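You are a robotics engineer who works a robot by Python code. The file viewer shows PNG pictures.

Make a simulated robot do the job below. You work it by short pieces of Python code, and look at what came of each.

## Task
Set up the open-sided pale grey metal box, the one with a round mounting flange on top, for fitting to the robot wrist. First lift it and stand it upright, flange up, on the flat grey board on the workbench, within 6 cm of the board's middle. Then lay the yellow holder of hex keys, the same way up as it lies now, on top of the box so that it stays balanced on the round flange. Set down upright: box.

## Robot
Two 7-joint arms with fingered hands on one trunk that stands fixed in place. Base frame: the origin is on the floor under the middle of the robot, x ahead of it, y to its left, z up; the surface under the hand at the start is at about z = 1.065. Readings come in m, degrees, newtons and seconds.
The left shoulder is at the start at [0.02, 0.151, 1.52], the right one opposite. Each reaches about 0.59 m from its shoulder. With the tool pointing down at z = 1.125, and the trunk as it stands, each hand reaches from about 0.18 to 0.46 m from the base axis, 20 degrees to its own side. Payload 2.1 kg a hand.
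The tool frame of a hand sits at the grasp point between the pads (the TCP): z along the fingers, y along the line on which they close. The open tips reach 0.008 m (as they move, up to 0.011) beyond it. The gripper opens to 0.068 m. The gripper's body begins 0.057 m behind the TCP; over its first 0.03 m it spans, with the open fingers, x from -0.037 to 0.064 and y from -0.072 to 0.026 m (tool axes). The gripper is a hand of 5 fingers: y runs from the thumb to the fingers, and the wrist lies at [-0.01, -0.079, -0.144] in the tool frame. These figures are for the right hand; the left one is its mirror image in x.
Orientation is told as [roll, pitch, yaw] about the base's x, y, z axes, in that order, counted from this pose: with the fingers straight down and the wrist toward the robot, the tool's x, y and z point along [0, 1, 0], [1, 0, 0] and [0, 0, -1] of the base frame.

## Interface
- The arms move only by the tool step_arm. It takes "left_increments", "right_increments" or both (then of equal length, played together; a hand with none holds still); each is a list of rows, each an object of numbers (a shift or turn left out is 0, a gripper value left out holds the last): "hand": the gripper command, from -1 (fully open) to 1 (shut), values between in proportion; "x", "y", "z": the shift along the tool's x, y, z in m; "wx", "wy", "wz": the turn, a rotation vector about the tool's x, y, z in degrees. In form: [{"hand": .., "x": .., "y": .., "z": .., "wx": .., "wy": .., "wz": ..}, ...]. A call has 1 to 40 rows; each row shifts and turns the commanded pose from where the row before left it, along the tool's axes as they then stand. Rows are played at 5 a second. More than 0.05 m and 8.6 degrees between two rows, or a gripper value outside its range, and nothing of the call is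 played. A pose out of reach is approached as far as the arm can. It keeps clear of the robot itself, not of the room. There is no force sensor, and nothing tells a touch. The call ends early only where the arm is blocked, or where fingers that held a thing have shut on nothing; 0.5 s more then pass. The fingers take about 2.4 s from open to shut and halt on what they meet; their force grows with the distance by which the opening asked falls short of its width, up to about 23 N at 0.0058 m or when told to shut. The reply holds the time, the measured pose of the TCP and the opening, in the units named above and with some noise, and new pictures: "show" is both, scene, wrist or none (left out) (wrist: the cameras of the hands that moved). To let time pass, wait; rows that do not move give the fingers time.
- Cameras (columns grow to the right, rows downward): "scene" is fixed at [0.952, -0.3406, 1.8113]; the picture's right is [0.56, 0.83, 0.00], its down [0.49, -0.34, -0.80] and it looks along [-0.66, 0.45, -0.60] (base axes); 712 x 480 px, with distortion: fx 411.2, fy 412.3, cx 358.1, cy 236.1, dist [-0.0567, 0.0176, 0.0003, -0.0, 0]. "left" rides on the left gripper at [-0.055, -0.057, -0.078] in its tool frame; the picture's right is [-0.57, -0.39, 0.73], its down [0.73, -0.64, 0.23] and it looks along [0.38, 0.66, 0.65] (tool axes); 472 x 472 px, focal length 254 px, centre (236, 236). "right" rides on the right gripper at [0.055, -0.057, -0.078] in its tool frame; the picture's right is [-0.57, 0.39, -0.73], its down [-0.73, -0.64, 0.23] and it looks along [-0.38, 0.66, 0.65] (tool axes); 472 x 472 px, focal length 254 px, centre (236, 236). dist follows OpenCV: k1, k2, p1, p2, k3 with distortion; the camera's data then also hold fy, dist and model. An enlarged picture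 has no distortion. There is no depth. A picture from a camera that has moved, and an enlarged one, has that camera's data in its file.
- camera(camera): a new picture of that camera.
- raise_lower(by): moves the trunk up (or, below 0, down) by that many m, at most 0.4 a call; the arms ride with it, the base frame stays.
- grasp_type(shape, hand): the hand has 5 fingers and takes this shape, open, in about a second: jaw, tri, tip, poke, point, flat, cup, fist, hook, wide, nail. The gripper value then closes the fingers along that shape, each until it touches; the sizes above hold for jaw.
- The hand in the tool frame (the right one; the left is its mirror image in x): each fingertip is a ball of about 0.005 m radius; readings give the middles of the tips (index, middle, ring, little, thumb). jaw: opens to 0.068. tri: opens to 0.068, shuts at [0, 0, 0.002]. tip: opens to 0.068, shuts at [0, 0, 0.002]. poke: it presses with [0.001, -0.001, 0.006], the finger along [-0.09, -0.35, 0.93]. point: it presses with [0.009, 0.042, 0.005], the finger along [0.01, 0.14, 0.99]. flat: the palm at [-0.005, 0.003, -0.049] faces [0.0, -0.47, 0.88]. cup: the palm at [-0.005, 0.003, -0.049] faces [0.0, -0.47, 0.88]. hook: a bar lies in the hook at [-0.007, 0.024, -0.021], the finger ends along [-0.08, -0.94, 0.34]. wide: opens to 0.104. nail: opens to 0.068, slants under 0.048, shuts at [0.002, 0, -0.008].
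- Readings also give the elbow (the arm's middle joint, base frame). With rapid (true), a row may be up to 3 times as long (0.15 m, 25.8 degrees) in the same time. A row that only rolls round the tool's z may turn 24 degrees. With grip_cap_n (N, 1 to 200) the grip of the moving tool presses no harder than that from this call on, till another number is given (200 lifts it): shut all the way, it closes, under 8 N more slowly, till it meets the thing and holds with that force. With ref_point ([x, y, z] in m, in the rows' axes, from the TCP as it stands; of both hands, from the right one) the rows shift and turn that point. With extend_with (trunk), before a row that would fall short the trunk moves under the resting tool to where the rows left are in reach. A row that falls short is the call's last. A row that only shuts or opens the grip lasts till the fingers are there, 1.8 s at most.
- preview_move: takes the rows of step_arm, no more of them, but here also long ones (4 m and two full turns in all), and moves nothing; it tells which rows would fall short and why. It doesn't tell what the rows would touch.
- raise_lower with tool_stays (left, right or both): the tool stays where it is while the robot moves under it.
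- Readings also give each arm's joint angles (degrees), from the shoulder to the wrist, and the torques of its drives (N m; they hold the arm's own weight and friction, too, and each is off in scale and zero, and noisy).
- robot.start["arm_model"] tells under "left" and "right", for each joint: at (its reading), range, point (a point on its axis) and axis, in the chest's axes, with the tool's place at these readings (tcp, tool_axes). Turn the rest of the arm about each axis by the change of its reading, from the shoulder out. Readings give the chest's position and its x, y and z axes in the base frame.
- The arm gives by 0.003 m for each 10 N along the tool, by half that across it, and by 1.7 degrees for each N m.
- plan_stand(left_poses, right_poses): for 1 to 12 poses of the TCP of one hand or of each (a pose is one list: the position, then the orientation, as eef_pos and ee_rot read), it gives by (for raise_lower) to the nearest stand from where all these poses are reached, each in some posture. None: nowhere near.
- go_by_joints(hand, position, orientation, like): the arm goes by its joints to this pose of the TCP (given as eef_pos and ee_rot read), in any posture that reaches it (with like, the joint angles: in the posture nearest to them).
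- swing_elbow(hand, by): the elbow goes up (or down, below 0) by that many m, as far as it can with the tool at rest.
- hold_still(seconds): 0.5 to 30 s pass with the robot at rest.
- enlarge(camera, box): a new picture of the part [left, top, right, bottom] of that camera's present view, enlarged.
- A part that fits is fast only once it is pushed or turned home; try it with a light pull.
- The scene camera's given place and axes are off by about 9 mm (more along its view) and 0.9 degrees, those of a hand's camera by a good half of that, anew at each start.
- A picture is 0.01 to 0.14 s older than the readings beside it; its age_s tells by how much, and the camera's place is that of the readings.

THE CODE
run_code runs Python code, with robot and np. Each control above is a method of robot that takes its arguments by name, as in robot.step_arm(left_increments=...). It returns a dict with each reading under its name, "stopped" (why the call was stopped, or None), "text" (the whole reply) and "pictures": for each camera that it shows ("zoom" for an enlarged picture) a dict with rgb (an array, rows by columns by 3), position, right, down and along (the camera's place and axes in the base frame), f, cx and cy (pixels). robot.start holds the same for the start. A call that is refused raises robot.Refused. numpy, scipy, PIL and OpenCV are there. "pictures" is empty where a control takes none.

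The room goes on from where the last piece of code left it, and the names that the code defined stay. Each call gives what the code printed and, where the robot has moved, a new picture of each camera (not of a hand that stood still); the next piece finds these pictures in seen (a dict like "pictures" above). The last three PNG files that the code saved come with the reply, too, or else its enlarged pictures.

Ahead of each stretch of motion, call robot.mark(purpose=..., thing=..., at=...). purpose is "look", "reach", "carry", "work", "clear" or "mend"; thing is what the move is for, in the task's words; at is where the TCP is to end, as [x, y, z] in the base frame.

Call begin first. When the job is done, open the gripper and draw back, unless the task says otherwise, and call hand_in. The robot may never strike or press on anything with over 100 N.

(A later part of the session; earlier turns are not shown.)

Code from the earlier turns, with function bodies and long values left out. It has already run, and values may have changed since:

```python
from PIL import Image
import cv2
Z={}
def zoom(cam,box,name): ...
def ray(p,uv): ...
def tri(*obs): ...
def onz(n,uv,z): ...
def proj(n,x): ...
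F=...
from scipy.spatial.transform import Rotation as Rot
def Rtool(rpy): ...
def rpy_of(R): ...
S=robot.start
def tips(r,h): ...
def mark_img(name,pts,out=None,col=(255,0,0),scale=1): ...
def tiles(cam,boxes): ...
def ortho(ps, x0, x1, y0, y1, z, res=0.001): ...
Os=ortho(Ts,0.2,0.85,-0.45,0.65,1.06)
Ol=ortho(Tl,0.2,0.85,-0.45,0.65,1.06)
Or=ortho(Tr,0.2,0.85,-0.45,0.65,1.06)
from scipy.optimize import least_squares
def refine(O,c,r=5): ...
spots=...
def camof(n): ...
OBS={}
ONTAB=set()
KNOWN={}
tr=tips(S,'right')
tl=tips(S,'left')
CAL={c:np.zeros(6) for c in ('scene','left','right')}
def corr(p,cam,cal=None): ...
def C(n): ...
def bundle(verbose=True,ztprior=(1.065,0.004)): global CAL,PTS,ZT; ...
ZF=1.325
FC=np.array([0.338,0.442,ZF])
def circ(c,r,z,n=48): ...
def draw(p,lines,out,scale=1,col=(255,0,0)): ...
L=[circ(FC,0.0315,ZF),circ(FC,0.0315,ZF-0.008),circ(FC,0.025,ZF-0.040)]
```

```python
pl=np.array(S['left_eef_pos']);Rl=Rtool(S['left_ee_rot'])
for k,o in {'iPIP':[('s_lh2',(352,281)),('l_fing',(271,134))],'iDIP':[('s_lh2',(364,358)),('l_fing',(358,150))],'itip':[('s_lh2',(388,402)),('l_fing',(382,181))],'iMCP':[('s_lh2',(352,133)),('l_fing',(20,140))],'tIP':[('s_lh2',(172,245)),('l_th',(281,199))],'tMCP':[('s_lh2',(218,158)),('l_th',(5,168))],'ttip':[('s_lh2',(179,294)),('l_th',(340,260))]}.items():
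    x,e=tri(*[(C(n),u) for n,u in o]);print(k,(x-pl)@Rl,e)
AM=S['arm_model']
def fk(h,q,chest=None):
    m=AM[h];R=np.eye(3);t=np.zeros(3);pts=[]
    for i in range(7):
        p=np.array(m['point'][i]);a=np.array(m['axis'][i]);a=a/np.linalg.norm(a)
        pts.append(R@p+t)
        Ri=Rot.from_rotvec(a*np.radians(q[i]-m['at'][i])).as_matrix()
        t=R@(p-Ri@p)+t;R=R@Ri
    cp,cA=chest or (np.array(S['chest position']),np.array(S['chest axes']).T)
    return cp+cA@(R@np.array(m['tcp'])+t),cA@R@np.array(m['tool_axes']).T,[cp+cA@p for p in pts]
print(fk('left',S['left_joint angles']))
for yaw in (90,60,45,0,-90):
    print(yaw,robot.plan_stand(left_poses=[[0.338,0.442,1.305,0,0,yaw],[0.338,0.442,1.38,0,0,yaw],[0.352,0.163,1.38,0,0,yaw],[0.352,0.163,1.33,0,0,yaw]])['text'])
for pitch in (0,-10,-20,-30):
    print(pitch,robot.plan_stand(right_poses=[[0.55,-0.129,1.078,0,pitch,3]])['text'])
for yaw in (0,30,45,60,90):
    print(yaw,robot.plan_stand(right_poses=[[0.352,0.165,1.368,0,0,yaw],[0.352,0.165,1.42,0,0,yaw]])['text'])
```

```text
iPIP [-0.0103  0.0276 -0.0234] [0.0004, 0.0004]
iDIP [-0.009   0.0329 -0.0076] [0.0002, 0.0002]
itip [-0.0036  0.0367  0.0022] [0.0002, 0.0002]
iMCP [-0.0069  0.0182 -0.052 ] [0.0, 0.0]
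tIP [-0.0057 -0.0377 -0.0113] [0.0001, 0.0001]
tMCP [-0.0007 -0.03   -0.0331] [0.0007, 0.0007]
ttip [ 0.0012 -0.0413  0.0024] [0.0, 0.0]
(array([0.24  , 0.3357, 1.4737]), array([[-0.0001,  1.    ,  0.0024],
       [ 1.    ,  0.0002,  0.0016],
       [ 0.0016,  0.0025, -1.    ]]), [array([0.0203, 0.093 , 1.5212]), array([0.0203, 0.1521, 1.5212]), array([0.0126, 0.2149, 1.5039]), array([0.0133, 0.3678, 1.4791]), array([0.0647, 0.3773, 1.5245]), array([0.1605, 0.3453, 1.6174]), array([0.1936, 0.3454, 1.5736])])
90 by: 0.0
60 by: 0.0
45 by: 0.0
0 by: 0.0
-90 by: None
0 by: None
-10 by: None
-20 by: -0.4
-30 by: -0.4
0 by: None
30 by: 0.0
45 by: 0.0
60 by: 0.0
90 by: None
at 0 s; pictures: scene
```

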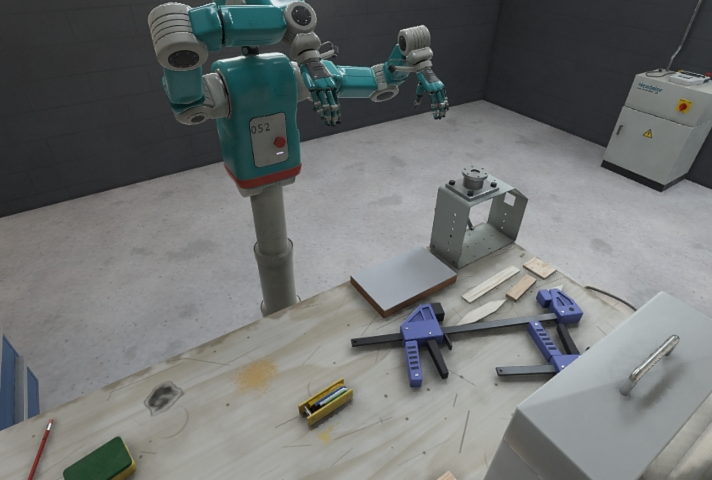

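```python
pr=np.array(S['right_eef_pos']);Rr=Rtool(S['right_ee_rot'])
def totool(p,pos,R,mir=False):
    q=dict(p);M=np.diag([-1,1,1.]) if mir else np.eye(3)
    q['position']=M@((p['position']-pos)@R)
    for k in ('right','down','along'): q[k]=M@(p[k]@R)
    return q
A=totool(C('s_lh2'),pl,Rl);B=totool(C('s_rh'),pr,Rr,True)
J={'i':[((352,133),(386,183)),((372,276),(402,296)),((382,355),(408,358)),((388,402),(410,400))],
'm':[((414,120),(345,190)),((455,268),(383,307)),((447,356),(384,380)),((431,401),(377,414))],
'r':[((447,104),(293,196)),((485,242),(333,303)),((483,330),(344,374)),((471,381),(343,411))],
'l':[((469,88),(246,195)),((490,201),(278,283)),((501,262),(296,333)),((508,309),(306,371))]}
for k,v in J.items():
    for a,b in v: print(k,*tri((A,a),(B,b)))
print('plate',[onz(C('s_fl'),u,1.286) for u in [(119,231),(314,349),(552,259)]],[onz(C('l_box'),u,1.286) for u in [(263,198),(168,72)]])
print(tri((C('s_fl'),(119,231)),(C('l_box'),(263,198))),tri((C('s_fl'),(314,349)),(C('l_box'),(168,72))))
print('bolts',onz(C('s_fl'),(507,227),1.293),onz(C('l_fl'),(184,426),1.293))
L=[circ(FC,0.033,ZF),circ(FC,0.033,ZF-0.009),circ(FC,0.0262,1.286)]+[circ((x,y),0.008,z) for x in (0.3045,0.3712) for y in (0.3984,0.486) for z in (1.286,1.293)]
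draw(C('s_fl'),L,'a',2);draw(C('l_fl'),L,'b',2)
```

```text
i [-0.0086  0.0199 -0.0531] [0.0003, 0.0003]
i [-0.0072  0.0301 -0.0247] [0.0002, 0.0002]
i [-0.0059  0.035  -0.0085] [0.0003, 0.0003]
i [-0.0047  0.0376  0.0021] [0.0003, 0.0003]
m [ 0.0063  0.023  -0.0543] [0.0003, 0.0003]
m [ 0.0059  0.0417 -0.0275] [0.0001, 0.0001]
m [ 0.0066  0.0425 -0.0076] [0.0003, 0.0003]
m [0.0071 0.039  0.0036] [0.0001, 0.0001]
r [ 0.0202  0.0185 -0.054 ] [0.0001, 0.0001]
r [ 0.0189  0.0368 -0.0295] [0.0001, 0.0001]
r [ 0.0184  0.0407 -0.0108] [0.0002, 0.0002]
r [0.0182 0.0393 0.0007] [0.0002, 0.0002]
l [ 0.0317  0.013  -0.0544] [0.0001, 0.0001]
l [ 0.0298  0.0259 -0.0336] [0.0002, 0.0002]
l [ 0.0288  0.033  -0.022 ] [0.0001, 0.0001]
l [ 0.0286  0.0374 -0.0127] [0.0002, 0.0002]
plate [array([0.2961, 0.385 , 1.286 ]), array([0.3836, 0.3849, 1.286 ]), array([0.3849, 0.4923, 1.286 ])] [array([0.2915, 0.3866, 1.286 ]), array([0.3794, 0.3865, 1.286 ])]
(array([0.2928, 0.3881, 1.2833]), [0.0004, 0.0004]) (array([0.3812, 0.3876, 1.2838]), [0.0003, 0.0003])
bolts [0.3703 0.4852 1.293 ] [0.304  0.4848 1.293 ]
at 0 s; pictures: a.png, b.png
```

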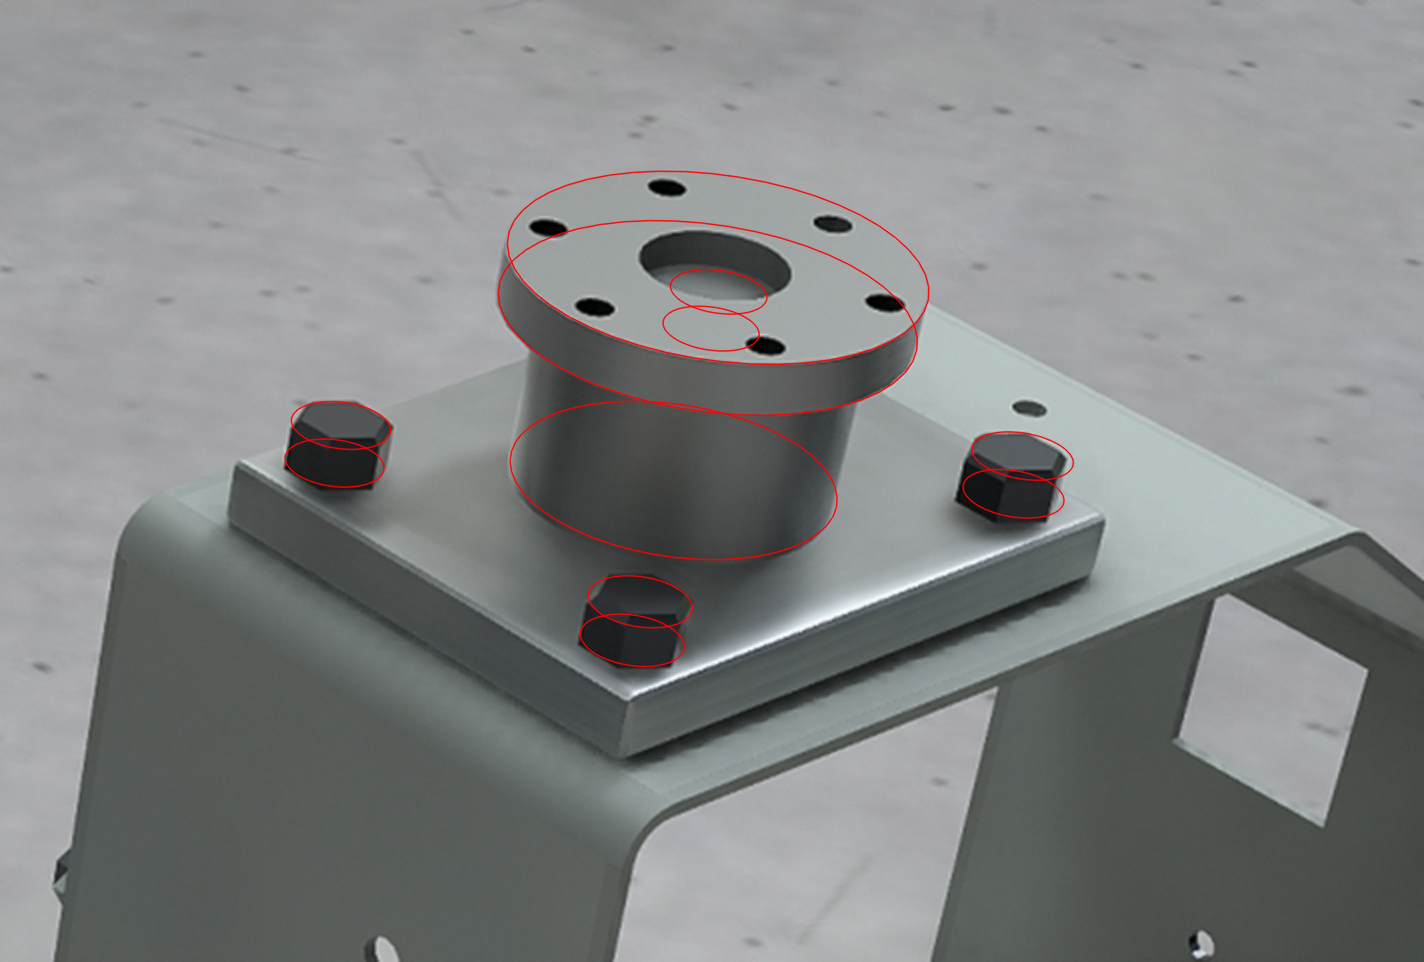

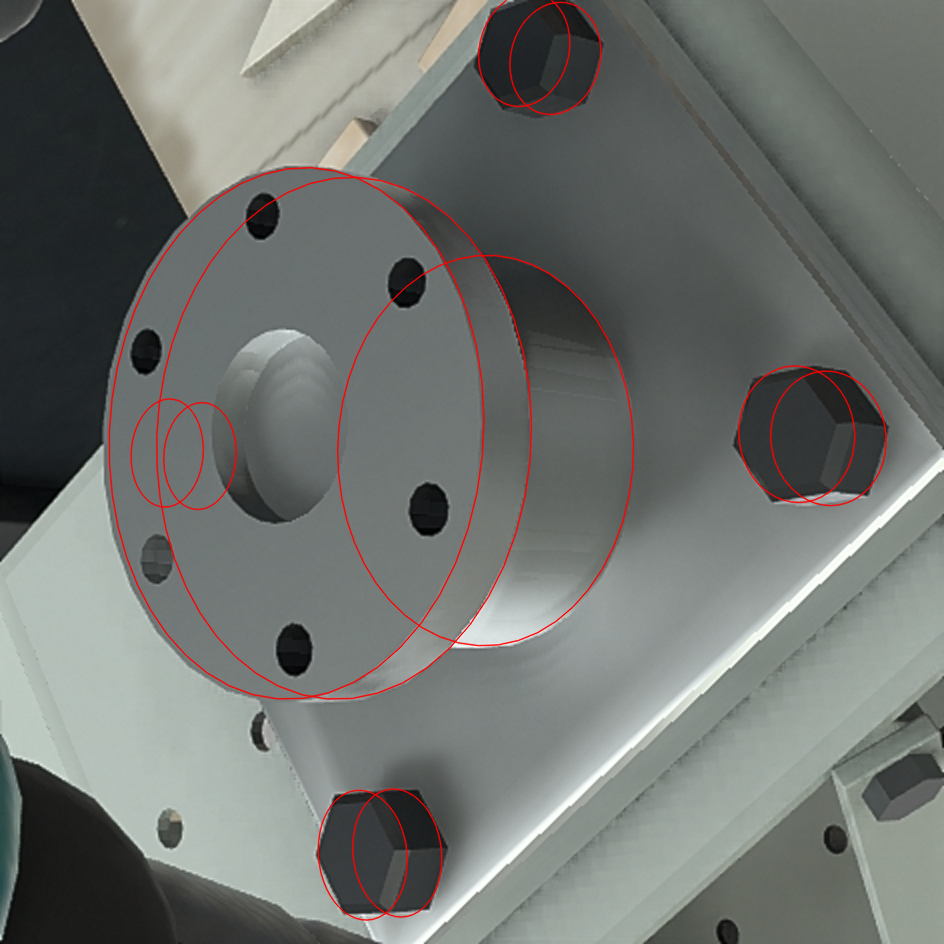

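```python
from scipy.optimize import linprog
CH={'i':([[-.008,.0199,-.053],[-.007,.0301,-.0247],[-.0055,.035,-.0085],[-.004,.038,.002]],[.006,.0055,.0052,.005]),
'm':([[.0063,.023,-.0543],[.0062,.0417,-.0277],[.0066,.0425,-.008],[.007,.039,.003]],[.006,.0055,.0052,.005]),
'r':([[.020,.0185,-.054],[.019,.0368,-.0295],[.0184,.0407,-.011],[.018,.0392,.0004]],[.006,.0055,.0052,.005]),
'l':([[.0317,.013,-.0544],[.030,.0259,-.0336],[.029,.033,-.022],[.0284,.0375,-.0126]],[.006,.0055,.0052,.005]),
't':([[0,-.019,-.062],[0,-.029,-.033],[0,-.036,-.0115],[0,-.039,.001]],[.010,.0075,.006,.0052])}
def chain(k):
    P,r=map(np.array,CH[k]);o=[];rr=[]
    for i in range(3):
        n=int(np.linalg.norm(P[i+1]-P[i])/.002)
        for s in np.linspace(0,1,n,endpoint=(i==2)): o.append(P[i]*(1-s)+P[i+1]*s);rr.append(r[i]*(1-s)+r[i+1]*s)
    return np.array(o),np.array(rr)
ANG=np.radians(np.arange(-9,34,0.5))
SW={}
for k in CH:
    P,r=chain(k);sg=-1 if k=='t' else 1
    SW[k]=(np.array([(P-P[0])@Rot.from_rotvec([sg*a,0,0]).as_matrix().T+P[0] for a in ANG]),r,sg)
def sdcyl(P,c,r,z0,z1):
    a=np.hypot(P[...,0]-c[0],P[...,1]-c[1])-r;b=np.abs(P[...,2]-(z0+z1)/2)-(z1-z0)/2
    return np.minimum(np.maximum(a,b),0)+np.hypot(np.maximum(a,0),np.maximum(b,0))
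def sdbox(P,lo,hi):
    lo=np.array(lo);hi=np.array(hi);q=np.abs(P-(lo+hi)/2)-(hi-lo)/2
    return np.linalg.norm(np.maximum(q,0),axis=-1)+np.minimum(q.max(-1),0)
# frame: origin flange top centre
def sd_fl(P): return sdcyl(P,(0,0),.033,-.009,0)
def sd_nk(P): return sdcyl(P,(0,0),.0262,-.04,-.005)
def sd_g(P): return np.minimum(sd_fl(P),sd_nk(P))
def sd_o(P):
    Q=P.copy();Q[...,:2]=np.abs(Q[...,:2])
    return np.minimum(np.minimum(sdcyl(Q,(.0333,.0435),.0085,-.04,-.032),sdbox(P,(-.0445,-.054,-.05),(.0445,.054,-.04))),sdbox(P,(-.06,-.061,-.26),(.058,.178,-.05)))
def Rg(th,rho,psi):
    Rn=np.array([[0,0,-1.],[0,1,0],[1,0,0]]).T
    return Rot.from_euler('z',psi,degrees=True).as_matrix()@Rot.from_euler('y',th,degrees=True).as_matrix()@Rot.from_euler('x',rho,degrees=True).as_matrix()@Rn
def contacts(R,t):
    out={};clr=1
    for k,(Pk,r,sg) in SW.items():
        W=Pk@R.T+t;d=sd_g(W)-r;dm=d.min(1);hit=np.where(dm<0)[0]
        j=hit[0] if len(hit) else len(ANG)-1
        c=(sd_o(W[:j+1])-r).min();clr=min(clr,c)
        if not len(hit): continue
        i=d[j].argmin();x=W[j,i];n=np.array([sd_g(x+e)-sd_g(x-e) for e in np.eye(3)*1e-4]);n=-n/np.linalg.norm(n)
        out[k]=dict(a=np.degrees(ANG[j]),p=x+n*r[i],n=n,base=W[j,0],ax=sg*R[:,0],fl=(sd_fl(W[j])-r).min(),clr=c)
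    return out,clr
def feas(cs,mu,Wt=12,com=(0,.033,-.11)):
    G=[];T=[];ks=list(cs)
    for ii,k in enumerate(ks):
        c=cs[k];n=c['n'];a=np.cross(n,[.1,.2,1]);a/=np.linalg.norm(a);b=np.cross(n,a)
        for q in np.arange(10)*np.pi/5:
            f=n+mu*(a*np.cos(q)+b*np.sin(q));G.append(np.r_[f,np.cross(c['p'],f)*30]);tt=np.zeros(len(ks));tt[ii]=np.cross(c['p']-c['base'],f)@c['ax']/0.055;T.append(tt)
    G=np.array(G).T;T=np.array(T).T;w=np.array([0,0,-Wt]);hi=np.array([23 if k=='t' else 7.5 for k in ks]);lo=np.array([0 if k=='t' else 4 for k in ks])
    return linprog(np.zeros(G.shape[1]),A_ub=np.r_[T,-T],b_ub=np.r_[hi,-lo],A_eq=G,b_eq=-np.r_[w,np.cross(com,w)*30]).status==0
def mumin(cs,**k):
    if 't' not in cs or len(cs)<2: return 2
    lo,hi=0,1.6
    for _ in range(6):
        m=(lo+hi)/2
        if feas(cs,m,**k): hi=m
        else: lo=m
    return hi
def show(par):
    R=Rg(*par[:3]);cs,clr=contacts(R,np.array(par[3:]))
    print(np.array(par),'clr',round(clr,4),'mu',mumin(cs))
    for k,c in cs.items(): print('   ',k,round(c['a'],1),c['p'],c['n'].round(2),'fl',round(c['fl'],4),'clr',round(c['clr'],4))
show([90,0,0,0.005,0,-.006]);show([90,-12,0,0.005,0,-.012]);show([20,12,0,0.004,0,-.014]);show([10,20,0,0.004,0,-.013]);show([45,0,0,0.008,0,-.016])
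```

```text
[90.     0.     0.     0.005  0.    -0.006] clr 0.0227 mu 0.7250000000000001
    i -1.0 [ 0.0088  0.0316 -0.    ] [-0.27 -0.96 -0.03] fl -0.0002 clr 0.0242
    m 1.5 [-0.0017  0.0325 -0.009 ] [ 0.05 -0.99  0.09] fl -0.0004 clr 0.0256
    r 4.0 [-0.0113  0.0307 -0.0077] [ 0.35 -0.94 -0.  ] fl -0.0003 clr 0.0227
    l 11.5 [-0.0207  0.0254 -0.0001] [ 0.53 -0.65 -0.54] fl -0.0002 clr 0.0308
    t -1.0 [ 0.0043 -0.0326 -0.    ] [-0.13  0.98 -0.15] fl -0.0001 clr 0.0271
[ 90.    -12.      0.      0.005   0.     -0.012] clr 0.0157 mu 0.875
    i -5.0 [ 0.0026  0.0328 -0.    ] [-0.07 -0.93 -0.37] fl -0.0001 clr 0.0228
    m 2.0 [-0.0085  0.0319 -0.009 ] [ 0.25 -0.94  0.22] fl -0.0 clr 0.0181
    r 3.5 [-0.0177  0.0278 -0.009 ] [ 0.5  -0.79  0.34] fl -0.0 clr 0.0157
    l 8.0 [-0.0254  0.0208 -0.    ] [ 0.77 -0.63 -0.02] fl -0.0001 clr 0.0264
    t -2.0 [ 0.0108 -0.0308 -0.0001] [-0.31  0.88 -0.36] fl -0.0004 clr 0.0176
[20.    12.     0.     0.004  0.    -0.014] clr 0.0004 mu 0.6250000000000001
    i -6.5 [-0.0044  0.0326 -0.0001] [ 0.09 -0.67 -0.73] fl -0.0001 clr 0.0297
    m 6.0 [ 0.0009  0.0328 -0.0089] [-0.02 -0.82  0.58] fl -0.0002 clr 0.0195
    r 12.0 [ 0.0027  0.0256 -0.0264] [-0.11 -0.99 -0.  ] fl 0.0059 clr 0.0086
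    l 17.5 [-0.0088  0.0245 -0.033 ] [ 0.34 -0.94 -0.  ] fl 0.0148 clr 0.0004
    t -2.0 [-0.0188 -0.0269 -0.0089] [0.53 0.75 0.39] fl -0.0002 clr 0.012
[10.    20.     0.     0.004  0.    -0.013] clr -0.0 mu 0.7250000000000001
    i -1.5 [ 0.0055  0.0324 -0.0002] [-0.08 -0.47 -0.88] fl -0.0002 clr 0.0348
    m 2.5 [ 0.0075  0.0318 -0.0078] [-0.23 -0.97 -0.  ] fl -0.0003 clr 0.0246
    r 13.5 [ 0.0053  0.0256 -0.0216] [-0.2  -0.98 -0.  ] fl 0.004 clr 0.0108
    l 19.5 [-0.0051  0.0256 -0.0306] [ 0.19 -0.98 -0.  ] fl 0.0155 clr -0.0
    t 3.5 [-0.0083 -0.0246 -0.0217] [ 0.32  0.95 -0.  ] fl 0.0021 clr 0.0044
[45.     0.     0.     0.008  0.    -0.016] clr 0.0018 mu 0.75
    i -8.5 [-0.0019  0.0327 -0.0002] [ 0.04 -0.77 -0.64] fl -0.0003 clr 0.0198
    m 7.0 [-0.006   0.0323 -0.009 ] [ 0.18 -0.96  0.22] fl -0.0001 clr 0.0109
    r 8.5 [-0.0023  0.026  -0.0308] [ 0.09 -1.   -0.  ] fl 0.0024 clr 0.0042
    l 15.5 [-0.0146  0.0213 -0.0307] [ 0.57 -0.82 -0.  ] fl 0.0042 clr 0.0018
    t -9.0 [-0.0097 -0.0314 -0.    ] [ 0.25  0.82 -0.51] fl -0.0001 clr 0.0209
at 0 s; pictures: none, as the robot has not moved
```

```python
import time
rng=np.random.default_rng(0)
def score1(par,t=np.zeros(3)):
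    R=Rg(*par[:3]);cs,clr=contacts(R,np.array(par[3:])+t)
    if 't' not in cs: return 3
    pen=max(0,-clr)*100+sum(0.5 for c in cs.values() if c['a']<-8.9)
    if pen>1: return 2+pen
    return mumin(cs)+pen
ERR=[np.array(e)*.002 for e in ([0,0,1],[0,0,-1],[1,0,0],[-1,0,0])]
def score(par,cut=9):
    s0=score1(par)
    if s0>cut: return s0+1
    s=[s0]+[score1(par,e) for e in ERR];return .5*(max(s)+np.mean(s))
def opt(p0,lo,hi,T=14):
    p=np.array(p0,float);s=score(p);t0=time.time()
    while time.time()-t0<T:
        q=np.clip(p+rng.normal(size=6)*np.array([6,6,6,.003,.003,.002])*rng.choice([.4,1,2])*(rng.random(6)<.6),lo,hi);sq=score(q,s+.05)
        if sq<=s:p,s=q,sq
    print('score',s);show(p);return p
p1=opt([10,18,0,.004,-.005,-.011],[0,-30,-20,-.02,-.015,-.03],[40,40,40,.025,.015,0])
p2=opt([90,0,0,.005,0,-.007],[50,-30,-40,-.02,-.015,-.03],[120,40,20,.025,.015,0])
p3=opt([10,180,0,.004,.005,-.023],[0,150,-10,-.02,-.015,-.03],[40,220,50,.025,.015,0])
```

```text
score 0.39249999999999996
[17.6015 13.9554 -8.9511  0.0074 -0.0022 -0.0065] clr 0.0081 mu 0.4
    i 3.0 [ 0.0178  0.0277 -0.0001] [-0.23 -0.36 -0.91] fl -0.0001 clr 0.0332
    m 2.5 [ 0.0149  0.0294 -0.0056] [-0.45 -0.89 -0.  ] fl -0.0 clr 0.0233
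    r 8.5 [-0.003   0.0326 -0.0089] [ 0.08 -0.86  0.5 ] fl -0.0002 clr 0.0164
    l 15.5 [-0.001   0.0261 -0.0246] [ 0.04 -1.   -0.  ] fl 0.0071 clr 0.0081
    t -4.5 [-0.0194 -0.0264 -0.0072] [ 0.59  0.81 -0.  ] fl -0.0003 clr 0.0158
score 0.39249999999999996
[78.7855  5.8867 -2.0259  0.005   0.0005 -0.0094] clr 0.0201 mu 0.4
    i -1.0 [ 0.0117  0.0305 -0.0001] [-0.35 -0.91 -0.21] fl -0.0003 clr 0.0201
    m 4.0 [ 0.003   0.0327 -0.0089] [-0.08 -0.88  0.46] fl -0.0002 clr 0.0211
    r 6.5 [-0.0075  0.0321 -0.009 ] [ 0.23 -0.97  0.01] fl -0.0001 clr 0.0204
    l 12.5 [-0.0189  0.0268 -0.0013] [ 0.58 -0.82 -0.  ] fl -0.0002 clr 0.0223
    t -3.5 [-0.0024 -0.0326 -0.0001] [ 0.07  0.91 -0.4 ] fl -0.0004 clr 0.0249
score 0.37250000000000005
[  2.1176 184.8395 -10.       0.0056  -0.0015  -0.0158] clr 0.0041 mu 0.32500000000000007
    i 4.0 [-0.0112 -0.0237 -0.0239] [ 0.43  0.9  -0.  ] fl 0.009 clr 0.0041
    m 4.5 [ 0.0033 -0.0327 -0.0089] [-0.08  0.79  0.6 ] fl -0.0002 clr 0.014
    r 4.5 [ 0.0015 -0.0327 -0.0009] [-0.04  1.   -0.  ] fl -0.0003 clr 0.0265
    t -4.5 [-0.0103  0.0314 -0.009 ] [ 0.28 -0.86  0.43] fl -0.0 clr 0.0117
at 0 s; pictures: none, as the robot has not moved
```

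```python
from scipy.spatial.transform import Slerp
from scipy.interpolate import BSpline
for rho in (-5,0,5):
  for dz in (-.010,-.013): show([90,rho,0,.005,0,dz])
CMD={h:(np.array(S[h+'_eef_pos']),Rtool(S[h+'_ee_rot'])) for h in ('left','right')}
def ease(n):
    t=np.arange(1,n+1)/n;return .5-.5*np.cos(np.pi*t)
def curve(ctrl,n):
    c=np.array(ctrl,float);k=min(2,len(c)-1)
    kn=np.r_[[0]*k,np.linspace(0,1,len(c)-k+1),[1]*k];P=BSpline(kn,c,k)(np.linspace(0,1,400))
    s=np.r_[0,np.cumsum(np.linalg.norm(np.diff(P,axis=0),axis=1))]
    if s[-1]<1e-9: return np.repeat(c[:1],n,0)
    return np.array([np.interp(ease(n)*s[-1],s,P[:,i]) for i in range(3)]).T
def path(start,ctrl,R1,n,rot=(0,1)):
    P=curve([start[0]]+list(ctrl),n);t=np.clip((np.arange(1,n+1)/n-rot[0])/(rot[1]-rot[0]),0,1);t=.5*t+.5*(.5-.5*np.cos(np.pi*t))
    return list(zip(P,Slerp([0,1],Rot.from_matrix([start[1],R1]))(t).as_matrix()))
def rows(start,poses,hand=None):
    p,R=start;o=[]
    for i,(p1,R1) in enumerate(poses):
        d=(p1-p)@R;w=Rot.from_matrix(R.T@R1).as_rotvec(degrees=True)
        r=dict(zip(('x','y','z','wx','wy','wz'),map(float,np.r_[d,w])))
        if hand is not None: r['hand']=float(hand[i] if np.ndim(hand) else hand)
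        o.append(r);p,R=p1,R1
    return o
RG=Rtool([0,0,90])
pa=path(CMD['left'],[[0.343,0.442,1.45],[0.343,0.442,1.352]],RG,15,(0,.9))
pb=path(pa[-1],[[0.343,0.442,1.313]],RG,3)
pc=path(pb[-1],[[0.343,0.442,1.365]],RG,3)
pd=path(pc[-1],[[0.358,0.163,1.365]],RG,10)
pe=path(pd[-1],[[0.358,0.163,1.339]],RG,2)
RH=Rtool([0,-16,3])
ra=path(CMD['right'],[[0.50,-0.135,1.47]],RH,15)
allp=pa+pb+pc+pd+pe
print(robot.preview_move(left_increments=rows(CMD['left'],allp),right_increments=rows(CMD['right'],ra+[ra[-1]]*(len(allp)-15)))['text'])
for pitch in (-12,-14,-16,-18,-20,-25):
    print(pitch,robot.plan_stand(right_poses=[[0.55,-0.125,1.079,0,pitch,3]])['text'])
for e in (2,10,20,30,40):
    q=np.array(S['right_joint angles']);q[3]=e;pts=fk('right',q)[2];print(e,np.linalg.norm(pts[5]-pts[1]))
```

```text
[90.    -5.     0.     0.005  0.    -0.01 ] clr 0.0183 mu 0.6000000000000001
    i -3.0 [ 0.0065  0.032  -0.0001] [-0.19 -0.94 -0.27] fl -0.0004 clr 0.0237
    m 2.0 [-0.0045  0.0326 -0.009 ] [ 0.13 -0.92  0.37] fl -0.0001 clr 0.0215
    r 4.0 [-0.014   0.0296 -0.0089] [ 0.43 -0.9  -0.  ] fl -0.0002 clr 0.0183
    l 9.5 [-0.0227  0.0235 -0.0001] [ 0.65 -0.68 -0.34] fl -0.0003 clr 0.0274
    t -2.0 [ 0.0071 -0.0321 -0.    ] [-0.2   0.91 -0.36] fl -0.0001 clr 0.022
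[90.    -5.     0.     0.005  0.    -0.013] clr 0.0157 mu 0.6000000000000001
    i -4.5 [ 0.0066  0.0322 -0.    ] [-0.2  -0.97 -0.15] fl -0.0002 clr 0.0216
    m 3.5 [-0.0045  0.0325 -0.0089] [ 0.12 -0.85  0.51] fl -0.0003 clr 0.0181
    r 4.5 [-0.0141  0.0297 -0.009 ] [ 0.43 -0.9   0.05] fl -0.0001 clr 0.0157
    l 8.0 [-0.0228  0.0238 -0.    ] [ 0.66 -0.69 -0.31] fl -0.0 clr 0.0247
    t -3.0 [ 0.0071 -0.0319 -0.0002] [-0.18  0.81 -0.56] fl -0.0004 clr 0.0198
[90.     0.     0.     0.005  0.    -0.01 ] clr 0.0193 mu 0.525
    i -2.5 [ 0.0093  0.0314 -0.0001] [-0.27 -0.93 -0.24] fl -0.0003 clr 0.0213
    m 2.5 [-0.0017  0.0328 -0.009 ] [ 0.05 -0.92  0.39] fl -0.0001 clr 0.0214
    r 4.5 [-0.0114  0.0307 -0.009 ] [ 0.35 -0.94  0.01] fl -0.0002 clr 0.0193
    l 10.0 [-0.0205  0.0254 -0.0001] [ 0.6  -0.74 -0.31] fl -0.0003 clr 0.0271
    t -2.5 [ 0.0043 -0.0327 -0.    ] [-0.12  0.92 -0.38] fl -0.0 clr 0.0244
[90.     0.     0.     0.005  0.    -0.013] clr 0.0169 mu 0.42500000000000004
    i -4.0 [ 0.0097  0.0314 -0.0001] [-0.26 -0.83 -0.5 ] fl -0.0001 clr 0.0193
    m 4.0 [-0.0016  0.0328 -0.0089] [ 0.04 -0.84  0.53] fl -0.0002 clr 0.018
    r 5.0 [-0.0114  0.0309 -0.009 ] [ 0.35 -0.93  0.08] fl -0.0001 clr 0.0169
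    l 8.5 [-0.0206  0.0257 -0.    ] [ 0.6  -0.75 -0.28] fl -0.0 clr 0.0244
    t -3.5 [ 0.0042 -0.0324 -0.0001] [-0.12  0.96 -0.26] fl -0.0003 clr 0.0221
[90.     5.     0.     0.005  0.    -0.01 ] clr 0.0193 mu 0.475
    i -2.0 [ 0.0119  0.0305 -0.0001] [-0.36 -0.91 -0.21] fl -0.0003 clr 0.0193
    m 3.0 [ 0.0012  0.0329 -0.009 ] [-0.03 -0.91  0.42] fl -0.0001 clr 0.0212
    r 5.0 [-0.0086  0.0316 -0.009 ] [ 0.26 -0.96  0.04] fl -0.0003 clr 0.0207
    l 10.5 [-0.0182  0.0272 -0.0001] [ 0.53 -0.8  -0.28] fl -0.0003 clr 0.027
    t -2.5 [ 0.0014 -0.0326 -0.0002] [-0.04  0.91 -0.41] fl -0.0004 clr 0.0247
[90.     5.     0.     0.005  0.    -0.013] clr 0.017 mu 0.375
    i -3.5 [ 0.0124  0.0305 -0.0001] [-0.33 -0.82 -0.47] fl -0.0001 clr 0.017
    m 4.5 [ 0.0013  0.0328 -0.0089] [-0.03 -0.83  0.55] fl -0.0002 clr 0.0179
    r 5.5 [-0.0087  0.0317 -0.009 ] [ 0.26 -0.96  0.11] fl -0.0001 clr 0.0184
    l 9.0 [-0.0183  0.0275  0.    ] [ 0.54 -0.81 -0.25] fl -0.0 clr 0.0244
    t -4.0 [ 0.0014 -0.0327 -0.0001] [-0.04  0.96 -0.29] fl -0.0003 clr 0.0223
every row is in reach
left fingertips at the last pose, as now bent (base frame): [[0.36, 0.199, 1.338], [0.349, 0.2, 1.337], [0.338, 0.2, 1.34], [0.328, 0.198, 1.352], [0.357, 0.122, 1.339]]
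right fingertips at the last pose, as now bent (base frame): [[0.534, -0.13, 1.478], [0.536, -0.141, 1.478], [0.535, -0.152, 1.48], [0.531, -0.162, 1.491], [0.46, -0.138, 1.458]]
-12 by: None
-14 by: None
-16 by: None
-18 by: -0.4
-20 by: -0.3
-25 by: -0.4
2 0.42095802685236466
10 0.4229575329868985
20 0.42256349191637604
30 0.4189584833105102
40 0.4121700646568445
at 0 s; pictures: scene
```

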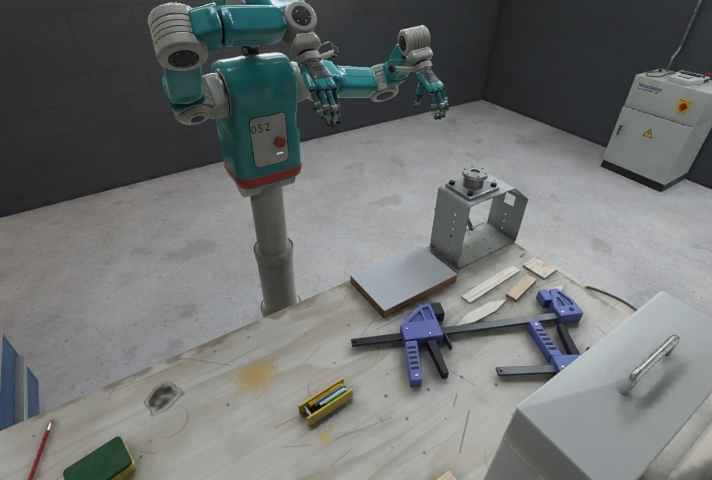

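```python
RG=Rtool([0,0,85]);RH=Rtool([0,-20,3])
def go(show='none',lh=None,rh=None,left=None,right=None,**kw):
    a={}
    if left is not None: a['left_increments']=rows(CMD['left'],left,lh)
    if right is not None: a['right_increments']=rows(CMD['right'],right,rh)
    r=robot.step_arm(show=show,**a,**kw)
    if left is not None: CMD['left']=left[-1]
    if right is not None: CMD['right']=right[-1]
    print(r['text']);return r
pa=path(CMD['left'],[[0.342,0.442,1.44],[0.342,0.442,1.352]],RG,15,(0,.9))
ra=path(CMD['right'],[[0.522,-0.127,1.46]],RH,15)
t=robot.preview_move(left_increments=rows(CMD['left'],pa),right_increments=rows(CMD['right'],ra))['text'];print(t)
assert 'every row is in reach' in t
robot.mark(purpose='reach',thing='pale grey metal box',at=[0.342,0.442,1.312])
r=robot.grasp_type(shape='wide',hand='left');print(r['left_fingertips'],r['left_finger_gap'])
r=go(left=pa,right=ra,lh=-0.66)
```

```text
every row is in reach
left fingertips at the last pose, as now bent (base frame): [[0.347, 0.478, 1.351], [0.337, 0.48, 1.35], [0.326, 0.481, 1.353], [0.316, 0.48, 1.365], [0.337, 0.401, 1.352]]
right fingertips at the last pose, as now bent (base frame): [[0.555, -0.122, 1.471], [0.557, -0.133, 1.47], [0.556, -0.144, 1.473], [0.551, -0.154, 1.484], [0.483, -0.13, 1.446]]
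[[-0.0041, 0.0549, -0.0079], [0.0073, 0.056, -0.0091], [0.0178, 0.0553, -0.0102], [0.03, 0.0498, -0.0243], [0.0003, -0.0547, -0.0098]] 0.0947
time: 5.3
left_eef_pos: [0.3399, 0.4395, 1.352]
left_ee_rot: [0.0, 0.1, 85.0]
left_finger_gap: 0.081
left_shape: wide
left_fingertips: [[-0.0041, 0.047, -0.0008], [0.0067, 0.0486, -0.0015], [0.0176, 0.0481, -0.0052], [0.0286, 0.046, -0.019], [0.0001, -0.049, -0.0028]]
left_joint angles: [-55.3, 118.1, 29.6, 75.5, 74.1, -69.0, 100.7]
left_joint torques: [3.8, 2.95, 2.15, -1.14, -0.16, -0.02, 0.01]
left_elbow: [0.1262, 0.3391, 1.569]
right_eef_pos: [0.5187, -0.1284, 1.4604]
right_ee_rot: [0.1, -19.7, 2.7]
right_finger_gap: 0.0676
right_shape: jaw
right_fingertips: [[0.0043, 0.0383, 0.0017], [-0.0073, 0.0394, 0.0031], [-0.018, 0.0388, 0.0005], [-0.0285, 0.0372, -0.0127], [-0.0007, -0.0389, 0.0004]]
right_joint angles: [108.7, 31.2, -109.8, 70.2, -114.0, 42.4, -126.6]
right_joint torques: [5.93, -0.96, 2.42, -1.18, -0.12, -0.16, 0.01]
right_elbow: [0.2134, -0.2445, 1.5754]
left joints allow a turn about the tool's z of: [100.0, -30.0]
right joints allow a turn about the tool's z of: [70.0, -10.0]
trunk travel left (down, up): [-0.759, 0.145]
chest position: [0.0072, 0.002, 1.5211]
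chest axes: [[1.0, 0.0, -0.0058], [0.0, 1.0, -0.0012], [0.0058, 0.0012, 1.0]]
at 5 s; pictures: scene, right, left
```

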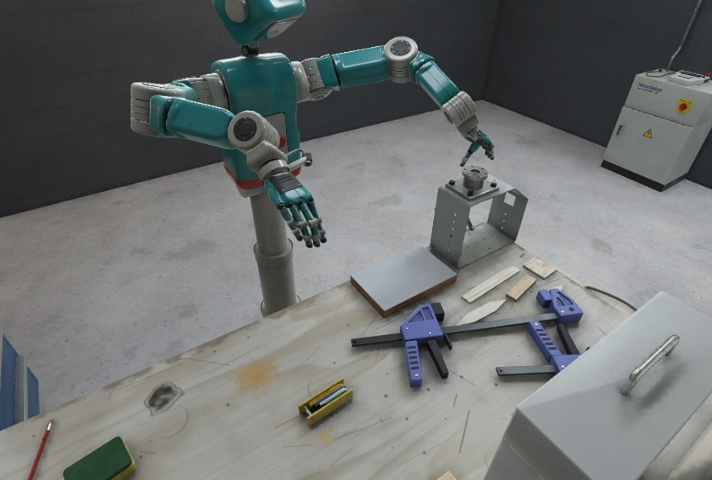

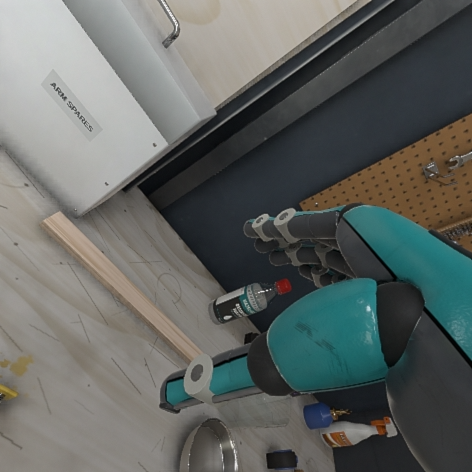

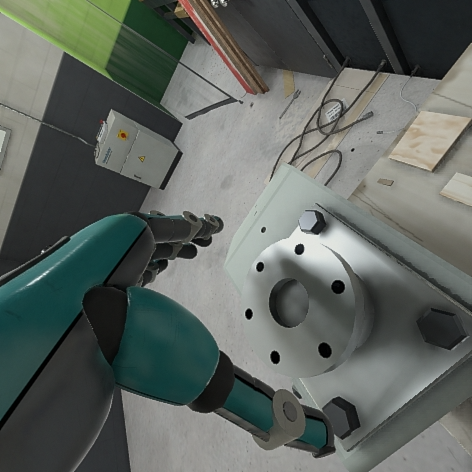

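```python
r1=r
zoom('left',[190,190,400,400],'l_fl1');zoom('scene',[440,115,520,200],'s_fl1')
def model(FC):
    z=FC[2];return [circ(FC,0.033,z),circ(FC,0.033,z-0.009)]+[circ((FC[0]+x,FC[1]+y),0.008,z-.032) for x in (-.0333,.0328) for y in (-.0435,.0435)]
def balls(r,h): return [circ(t,0.002,t[2],12) for t in tips(r,h)]
draw(C('l_fl1'),model(FC)+balls(r,'left'),'l_fl1',2);draw(C('s_fl1'),model(FC)+balls(r,'left'),'s_fl1',2)
```

```text
l_fl1 (472, 472, 3) {'position': array([0.3891, 0.3789, 1.4309]), 'right': array([ 0.5306, -0.4351, -0.7274]), 'down': array([-0.7861, -0.5736, -0.2303]), 'along': array([-0.317 ,  0.694 , -0.6464]), 'f': 571.2, 'cx': 103.4, 'cy': 103.4, 'age_s': 0.049}
s_fl1 (481, 712, 3) {'position': array([ 0.952 , -0.3406,  1.8113]), 'right': array([0.561 , 0.8278, 0.    ]), 'down': array([ 0.4946, -0.3352, -0.8018]), 'along': array([-0.6638,  0.4499, -0.5975]), 'f': 2293.4, 'cx': -330.5, 'cy': 682.6, 'age_s': 0.037}
at 5 s; pictures: l_fl1.png, s_fl1.png
```

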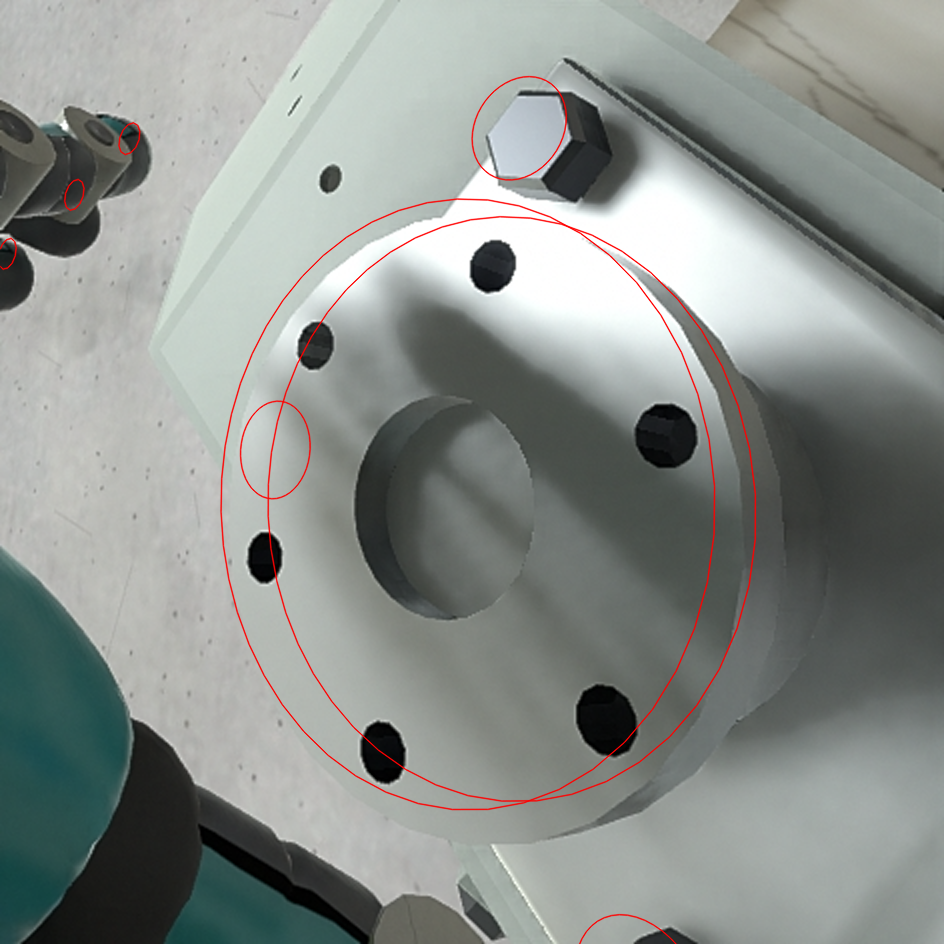

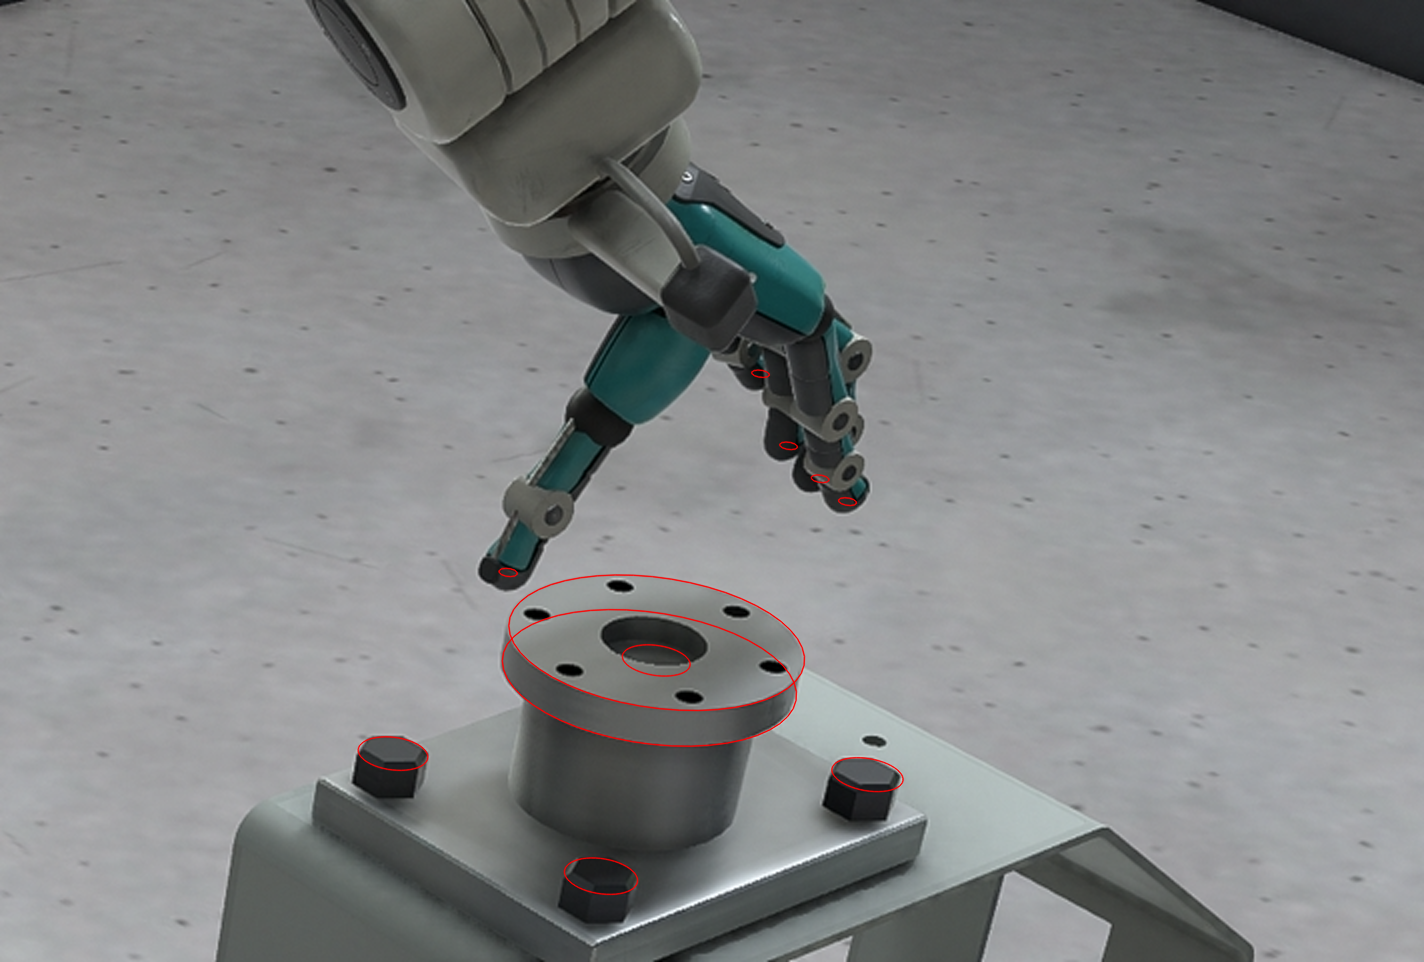

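```python
h2=lambda u:((u[0]+.5)/2-.5,(u[1]+.5)/2-.5)
hs=[(333,93),(416,112),(442,151),(382,173),(297,153),(274,114)]
hl=[(131,107),(203,141),(214,254),(147,324),(78,279),(73,176)]
hl1=[h2(u) for u in [(493,266),(666,436),(606,720),(383,752),(265,557),(315,345)]]
for i,u in enumerate(hs):
    X=onz(C('s_fl'),u,ZF);o=[('s_fl',u,.0006)]
    for n,Lq,s in (('l_fl',hl,.0015),('l_fl1',hl1,.003)): o.append((n,min(Lq,key=lambda v:np.linalg.norm(onz(C(n),v,ZF)-X)),s))
    OBS['hole%d'%i]=o
OBS['bolt++']=[('s_fl',(507,227),.001),('l_fl1',h2((529,136)),.004)]
tl1=tips(r1,'left')
for i,u in enumerate([(845,491),(812,471),(782,439),(755,371),(511,566)]):
    OBS['lt1_%d'%i]=[('s_fl1',h2(u),.0015)];KNOWN['lt1_%d'%i]=(tl1[i],.002)
OBS['lt1_0'].append(('l_fl1',h2((118,160)),.01));OBS['lt1_1'].append(('l_fl1',h2((68,224)),.01));OBS['lt1_2'].append(('l_fl1',h2((2,277)),.01))
bundle(False)
FC=np.mean([PTS['hole%d'%i] for i in range(6)],0);print(FC)
for k in PTS:
    if k.startswith('board') or k in('h2','h3','h4'): print(k,PTS[k])
print([PTS['lt1_%d'%i]-tl1[i] for i in range(5)])
```

```text
scene [ 0.0067 -0.002   0.0003] [ 0.1154 -0.0652 -0.9791]
left [-0.0014 -0.0033 -0.0002] [ 0.7541 -0.0337 -0.0086]
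right [-0.0003  0.0007  0.0033] [-0.6584  0.0935 -0.1507]
table 1.0632597225140727 cost 10.441242606715743
[0.34   0.4401 1.3255]
board(+x,+y) [0.429  0.3389 1.0896]
board(-x,+y) [0.2797 0.3389 1.089 ]
board(+x,-y) [0.4282 0.0986 1.0897]
h2 [ 0.563  -0.0782  1.0916]
h3 [ 0.5387 -0.1831  1.0919]
h4 [ 0.5695 -0.1813  1.0917]
[array([-0.0004,  0.0002,  0.0007]), array([-0.0009, -0.0005,  0.0001]), array([-0.0004, -0.0003,  0.0001]), array([-0.0002, -0.0003, -0.0002]), array([0.0004, 0.0006, 0.0004])]
at 5 s; pictures: none, as the robot has not moved
```

```python
CMD['left']=(np.array(r1['left_eef_pos']),RG)
robot.mark(purpose='reach',thing='pale grey metal box',at=[0.3435,0.440,1.3125])
pb=path(CMD['left'],[[0.3435,0.440,1.3125]],RG,5)
r=go(left=pb+[pb[-1]]*2,lh=[-0.66]*5+[1,1])
r2=r
zoom('left',[120,170,380,430],'l_g');zoom('scene',[440,135,520,205],'s_g')
```

```text
time: 8.9
left_eef_pos: [0.3416, 0.4417, 1.315]
left_ee_rot: [-0.1, 0.6, 84.8]
left_finger_gap: 0.055
left_shape: wide
left_fingertips: [[-0.005, 0.0351, 0.0031], [0.0066, 0.0275, 0.0035], [0.019, 0.0278, 0.0], [0.0278, 0.0295, -0.0092], [0.0002, -0.038, 0.0006]]
left_joint angles: [-62.8, 123.3, 24.0, 70.8, 79.3, -58.6, 104.3]
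left_joint torques: [3.22, 2.83, 1.83, -0.68, -0.08, 0.16, 0.04]
left_elbow: [0.1458, 0.3266, 1.5586]
right_eef_pos: [0.5169, -0.1283, 1.4613]
right_ee_rot: [0.1, -19.7, 2.7]
right_finger_gap: 0.0676
right_shape: jaw
right_fingertips: [[0.0043, 0.0383, 0.0017], [-0.0073, 0.0394, 0.0031], [-0.018, 0.0388, 0.0005], [-0.0285, 0.0372, -0.0127], [-0.0007, -0.0389, 0.0004]]
right_joint angles: [108.5, 31.2, -109.8, 70.1, -113.9, 42.3, -126.7]
right_joint torques: [5.89, -0.87, 2.48, -1.1, -0.12, -0.19, 0.02]
right_elbow: [0.214, -0.2437, 1.5754]
left joints allow a turn about the tool's z of: [50.0, -10.0]
trunk travel left (down, up): [-0.759, 0.145]
chest position: [0.0044, 0.0017, 1.5207]
chest axes: [[1.0, 0.0001, -0.0048], [-0.0001, 1.0, -0.0015], [0.0048, 0.0015, 1.0]]
l_g (472, 472, 3) {'position': array([0.3921, 0.3804, 1.3952]), 'right': array([ 0.5291, -0.4451, -0.7224]), 'down': array([-0.7879, -0.5738, -0.2236]), 'along': array([-0.3149,  0.6875, -0.6544]), 'f': 461.4, 'cx': 210.6, 'cy': 119.8, 'age_s': 0.042}
s_g (481, 712, 3) {'position': array([ 0.952 , -0.3406,  1.8113]), 'right': array([0.561 , 0.8278, 0.    ]), 'down': array([ 0.4946, -0.3352, -0.8018]), 'along': array([-0.6638,  0.4499, -0.5975]), 'f': 2789.5, 'cx': -478.2, 'cy': 692.0, 'age_s': 0.03}
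at 9 s; pictures: scene, left, l_g.png, s_g.png
```

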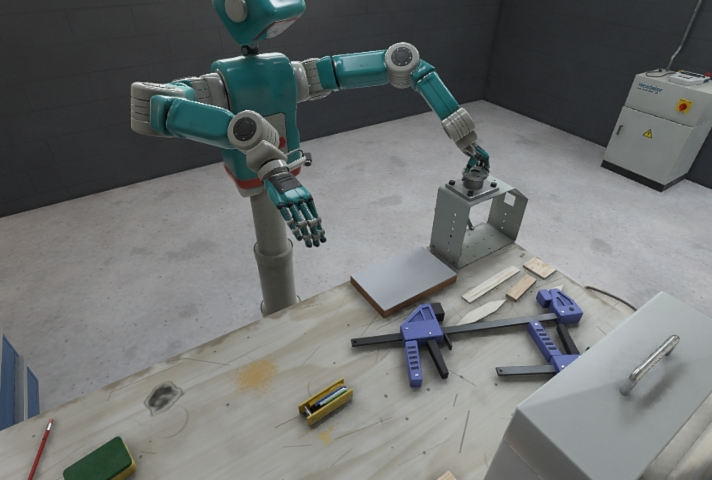

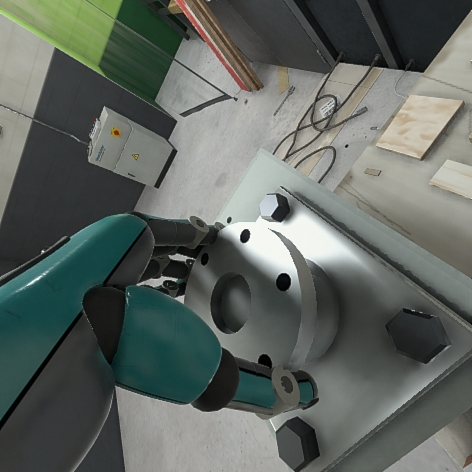

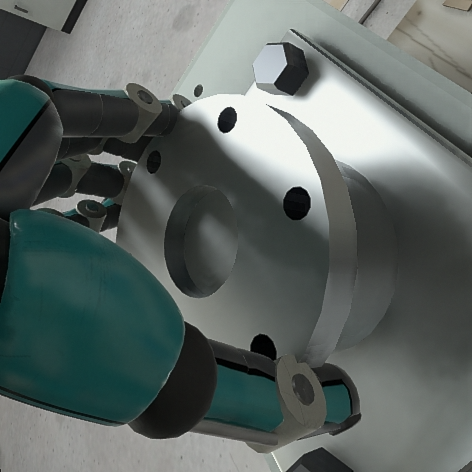

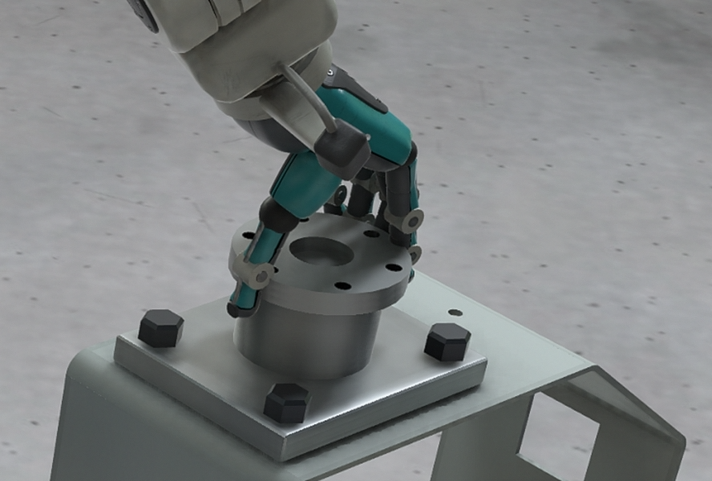

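```python
robot.mark(purpose='carry',thing='pale grey metal box',at=[0.359,0.160,1.341])
pc=path(CMD['left'],[CMD['left'][0]+[0,0,0.022]],RG,5)
r=go(left=pc);r3=r
zoom('left',[120,170,380,430],'l_g2');zoom('scene',[410,135,540,285],'s_g2')
```

```text
time: 10.9
left_eef_pos: [0.3429, 0.439, 1.3361]
left_ee_rot: [-0.1, 0.1, 84.9]
left_finger_gap: 0.0001
left_shape: wide
left_fingertips: [[-0.0041, 0.0022, 0.0029], [0.0062, 0.0013, 0.0033], [0.0177, 0.0146, 0.0005], [0.0279, 0.0097, -0.0074], [0.0005, -0.0053, 0.0032]]
left_joint angles: [-57.6, 122.6, 23.2, 72.9, 78.8, -62.3, 103.0]
left_joint torques: [4.22, 2.81, 2.01, -1.16, -0.16, 0.05, 0.01]
left_elbow: [0.143, 0.3299, 1.5673]
right_eef_pos: [0.5172, -0.129, 1.4611]
right_ee_rot: [0.2, -19.7, 2.7]
right_finger_gap: 0.0676
right_shape: jaw
right_fingertips: [[0.0043, 0.0383, 0.0017], [-0.0073, 0.0394, 0.0031], [-0.018, 0.0388, 0.0005], [-0.0285, 0.0372, -0.0127], [-0.0007, -0.0389, 0.0004]]
right_joint angles: [108.7, 31.5, -109.8, 70.7, -114.2, 42.5, -126.3]
right_joint torques: [6.04, -0.96, 2.66, -0.91, -0.13, -0.23, 0.02]
right_elbow: [0.2107, -0.2443, 1.574]
left joints allow a turn about the tool's z of: [60.0, -20.0]
trunk travel left (down, up): [-0.759, 0.144]
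chest position: [0.0056, 0.0015, 1.5205]
chest axes: [[1.0, 0.0, -0.0056], [0.0, 1.0, -0.0011], [0.0056, 0.0011, 1.0]]
stopped in row 5 (left hand): the held thing left the tool; the commanded pose is now the measured one
l_g2 (472, 472, 3) {'position': array([0.3929, 0.3768, 1.4147]), 'right': array([ 0.5305, -0.4349, -0.7277]), 'down': array([-0.7856, -0.5747, -0.2293]), 'along': array([-0.3183,  0.6933, -0.6465]), 'f': 461.4, 'cx': 210.6, 'cy': 119.8, 'age_s': 0.041}
s_g2 (481, 712, 3) {'position': array([ 0.952 , -0.3406,  1.8113]), 'right': array([0.561 , 0.8278, 0.    ]), 'down': array([ 0.4946, -0.3352, -0.8018]), 'along': array([-0.6638,  0.4499, -0.5975]), 'f': 1305.3, 'cx': -19.4, 'cy': 324.6, 'age_s': 0.029}
at 11 s; pictures: scene, left, l_g2.png, s_g2.png
```

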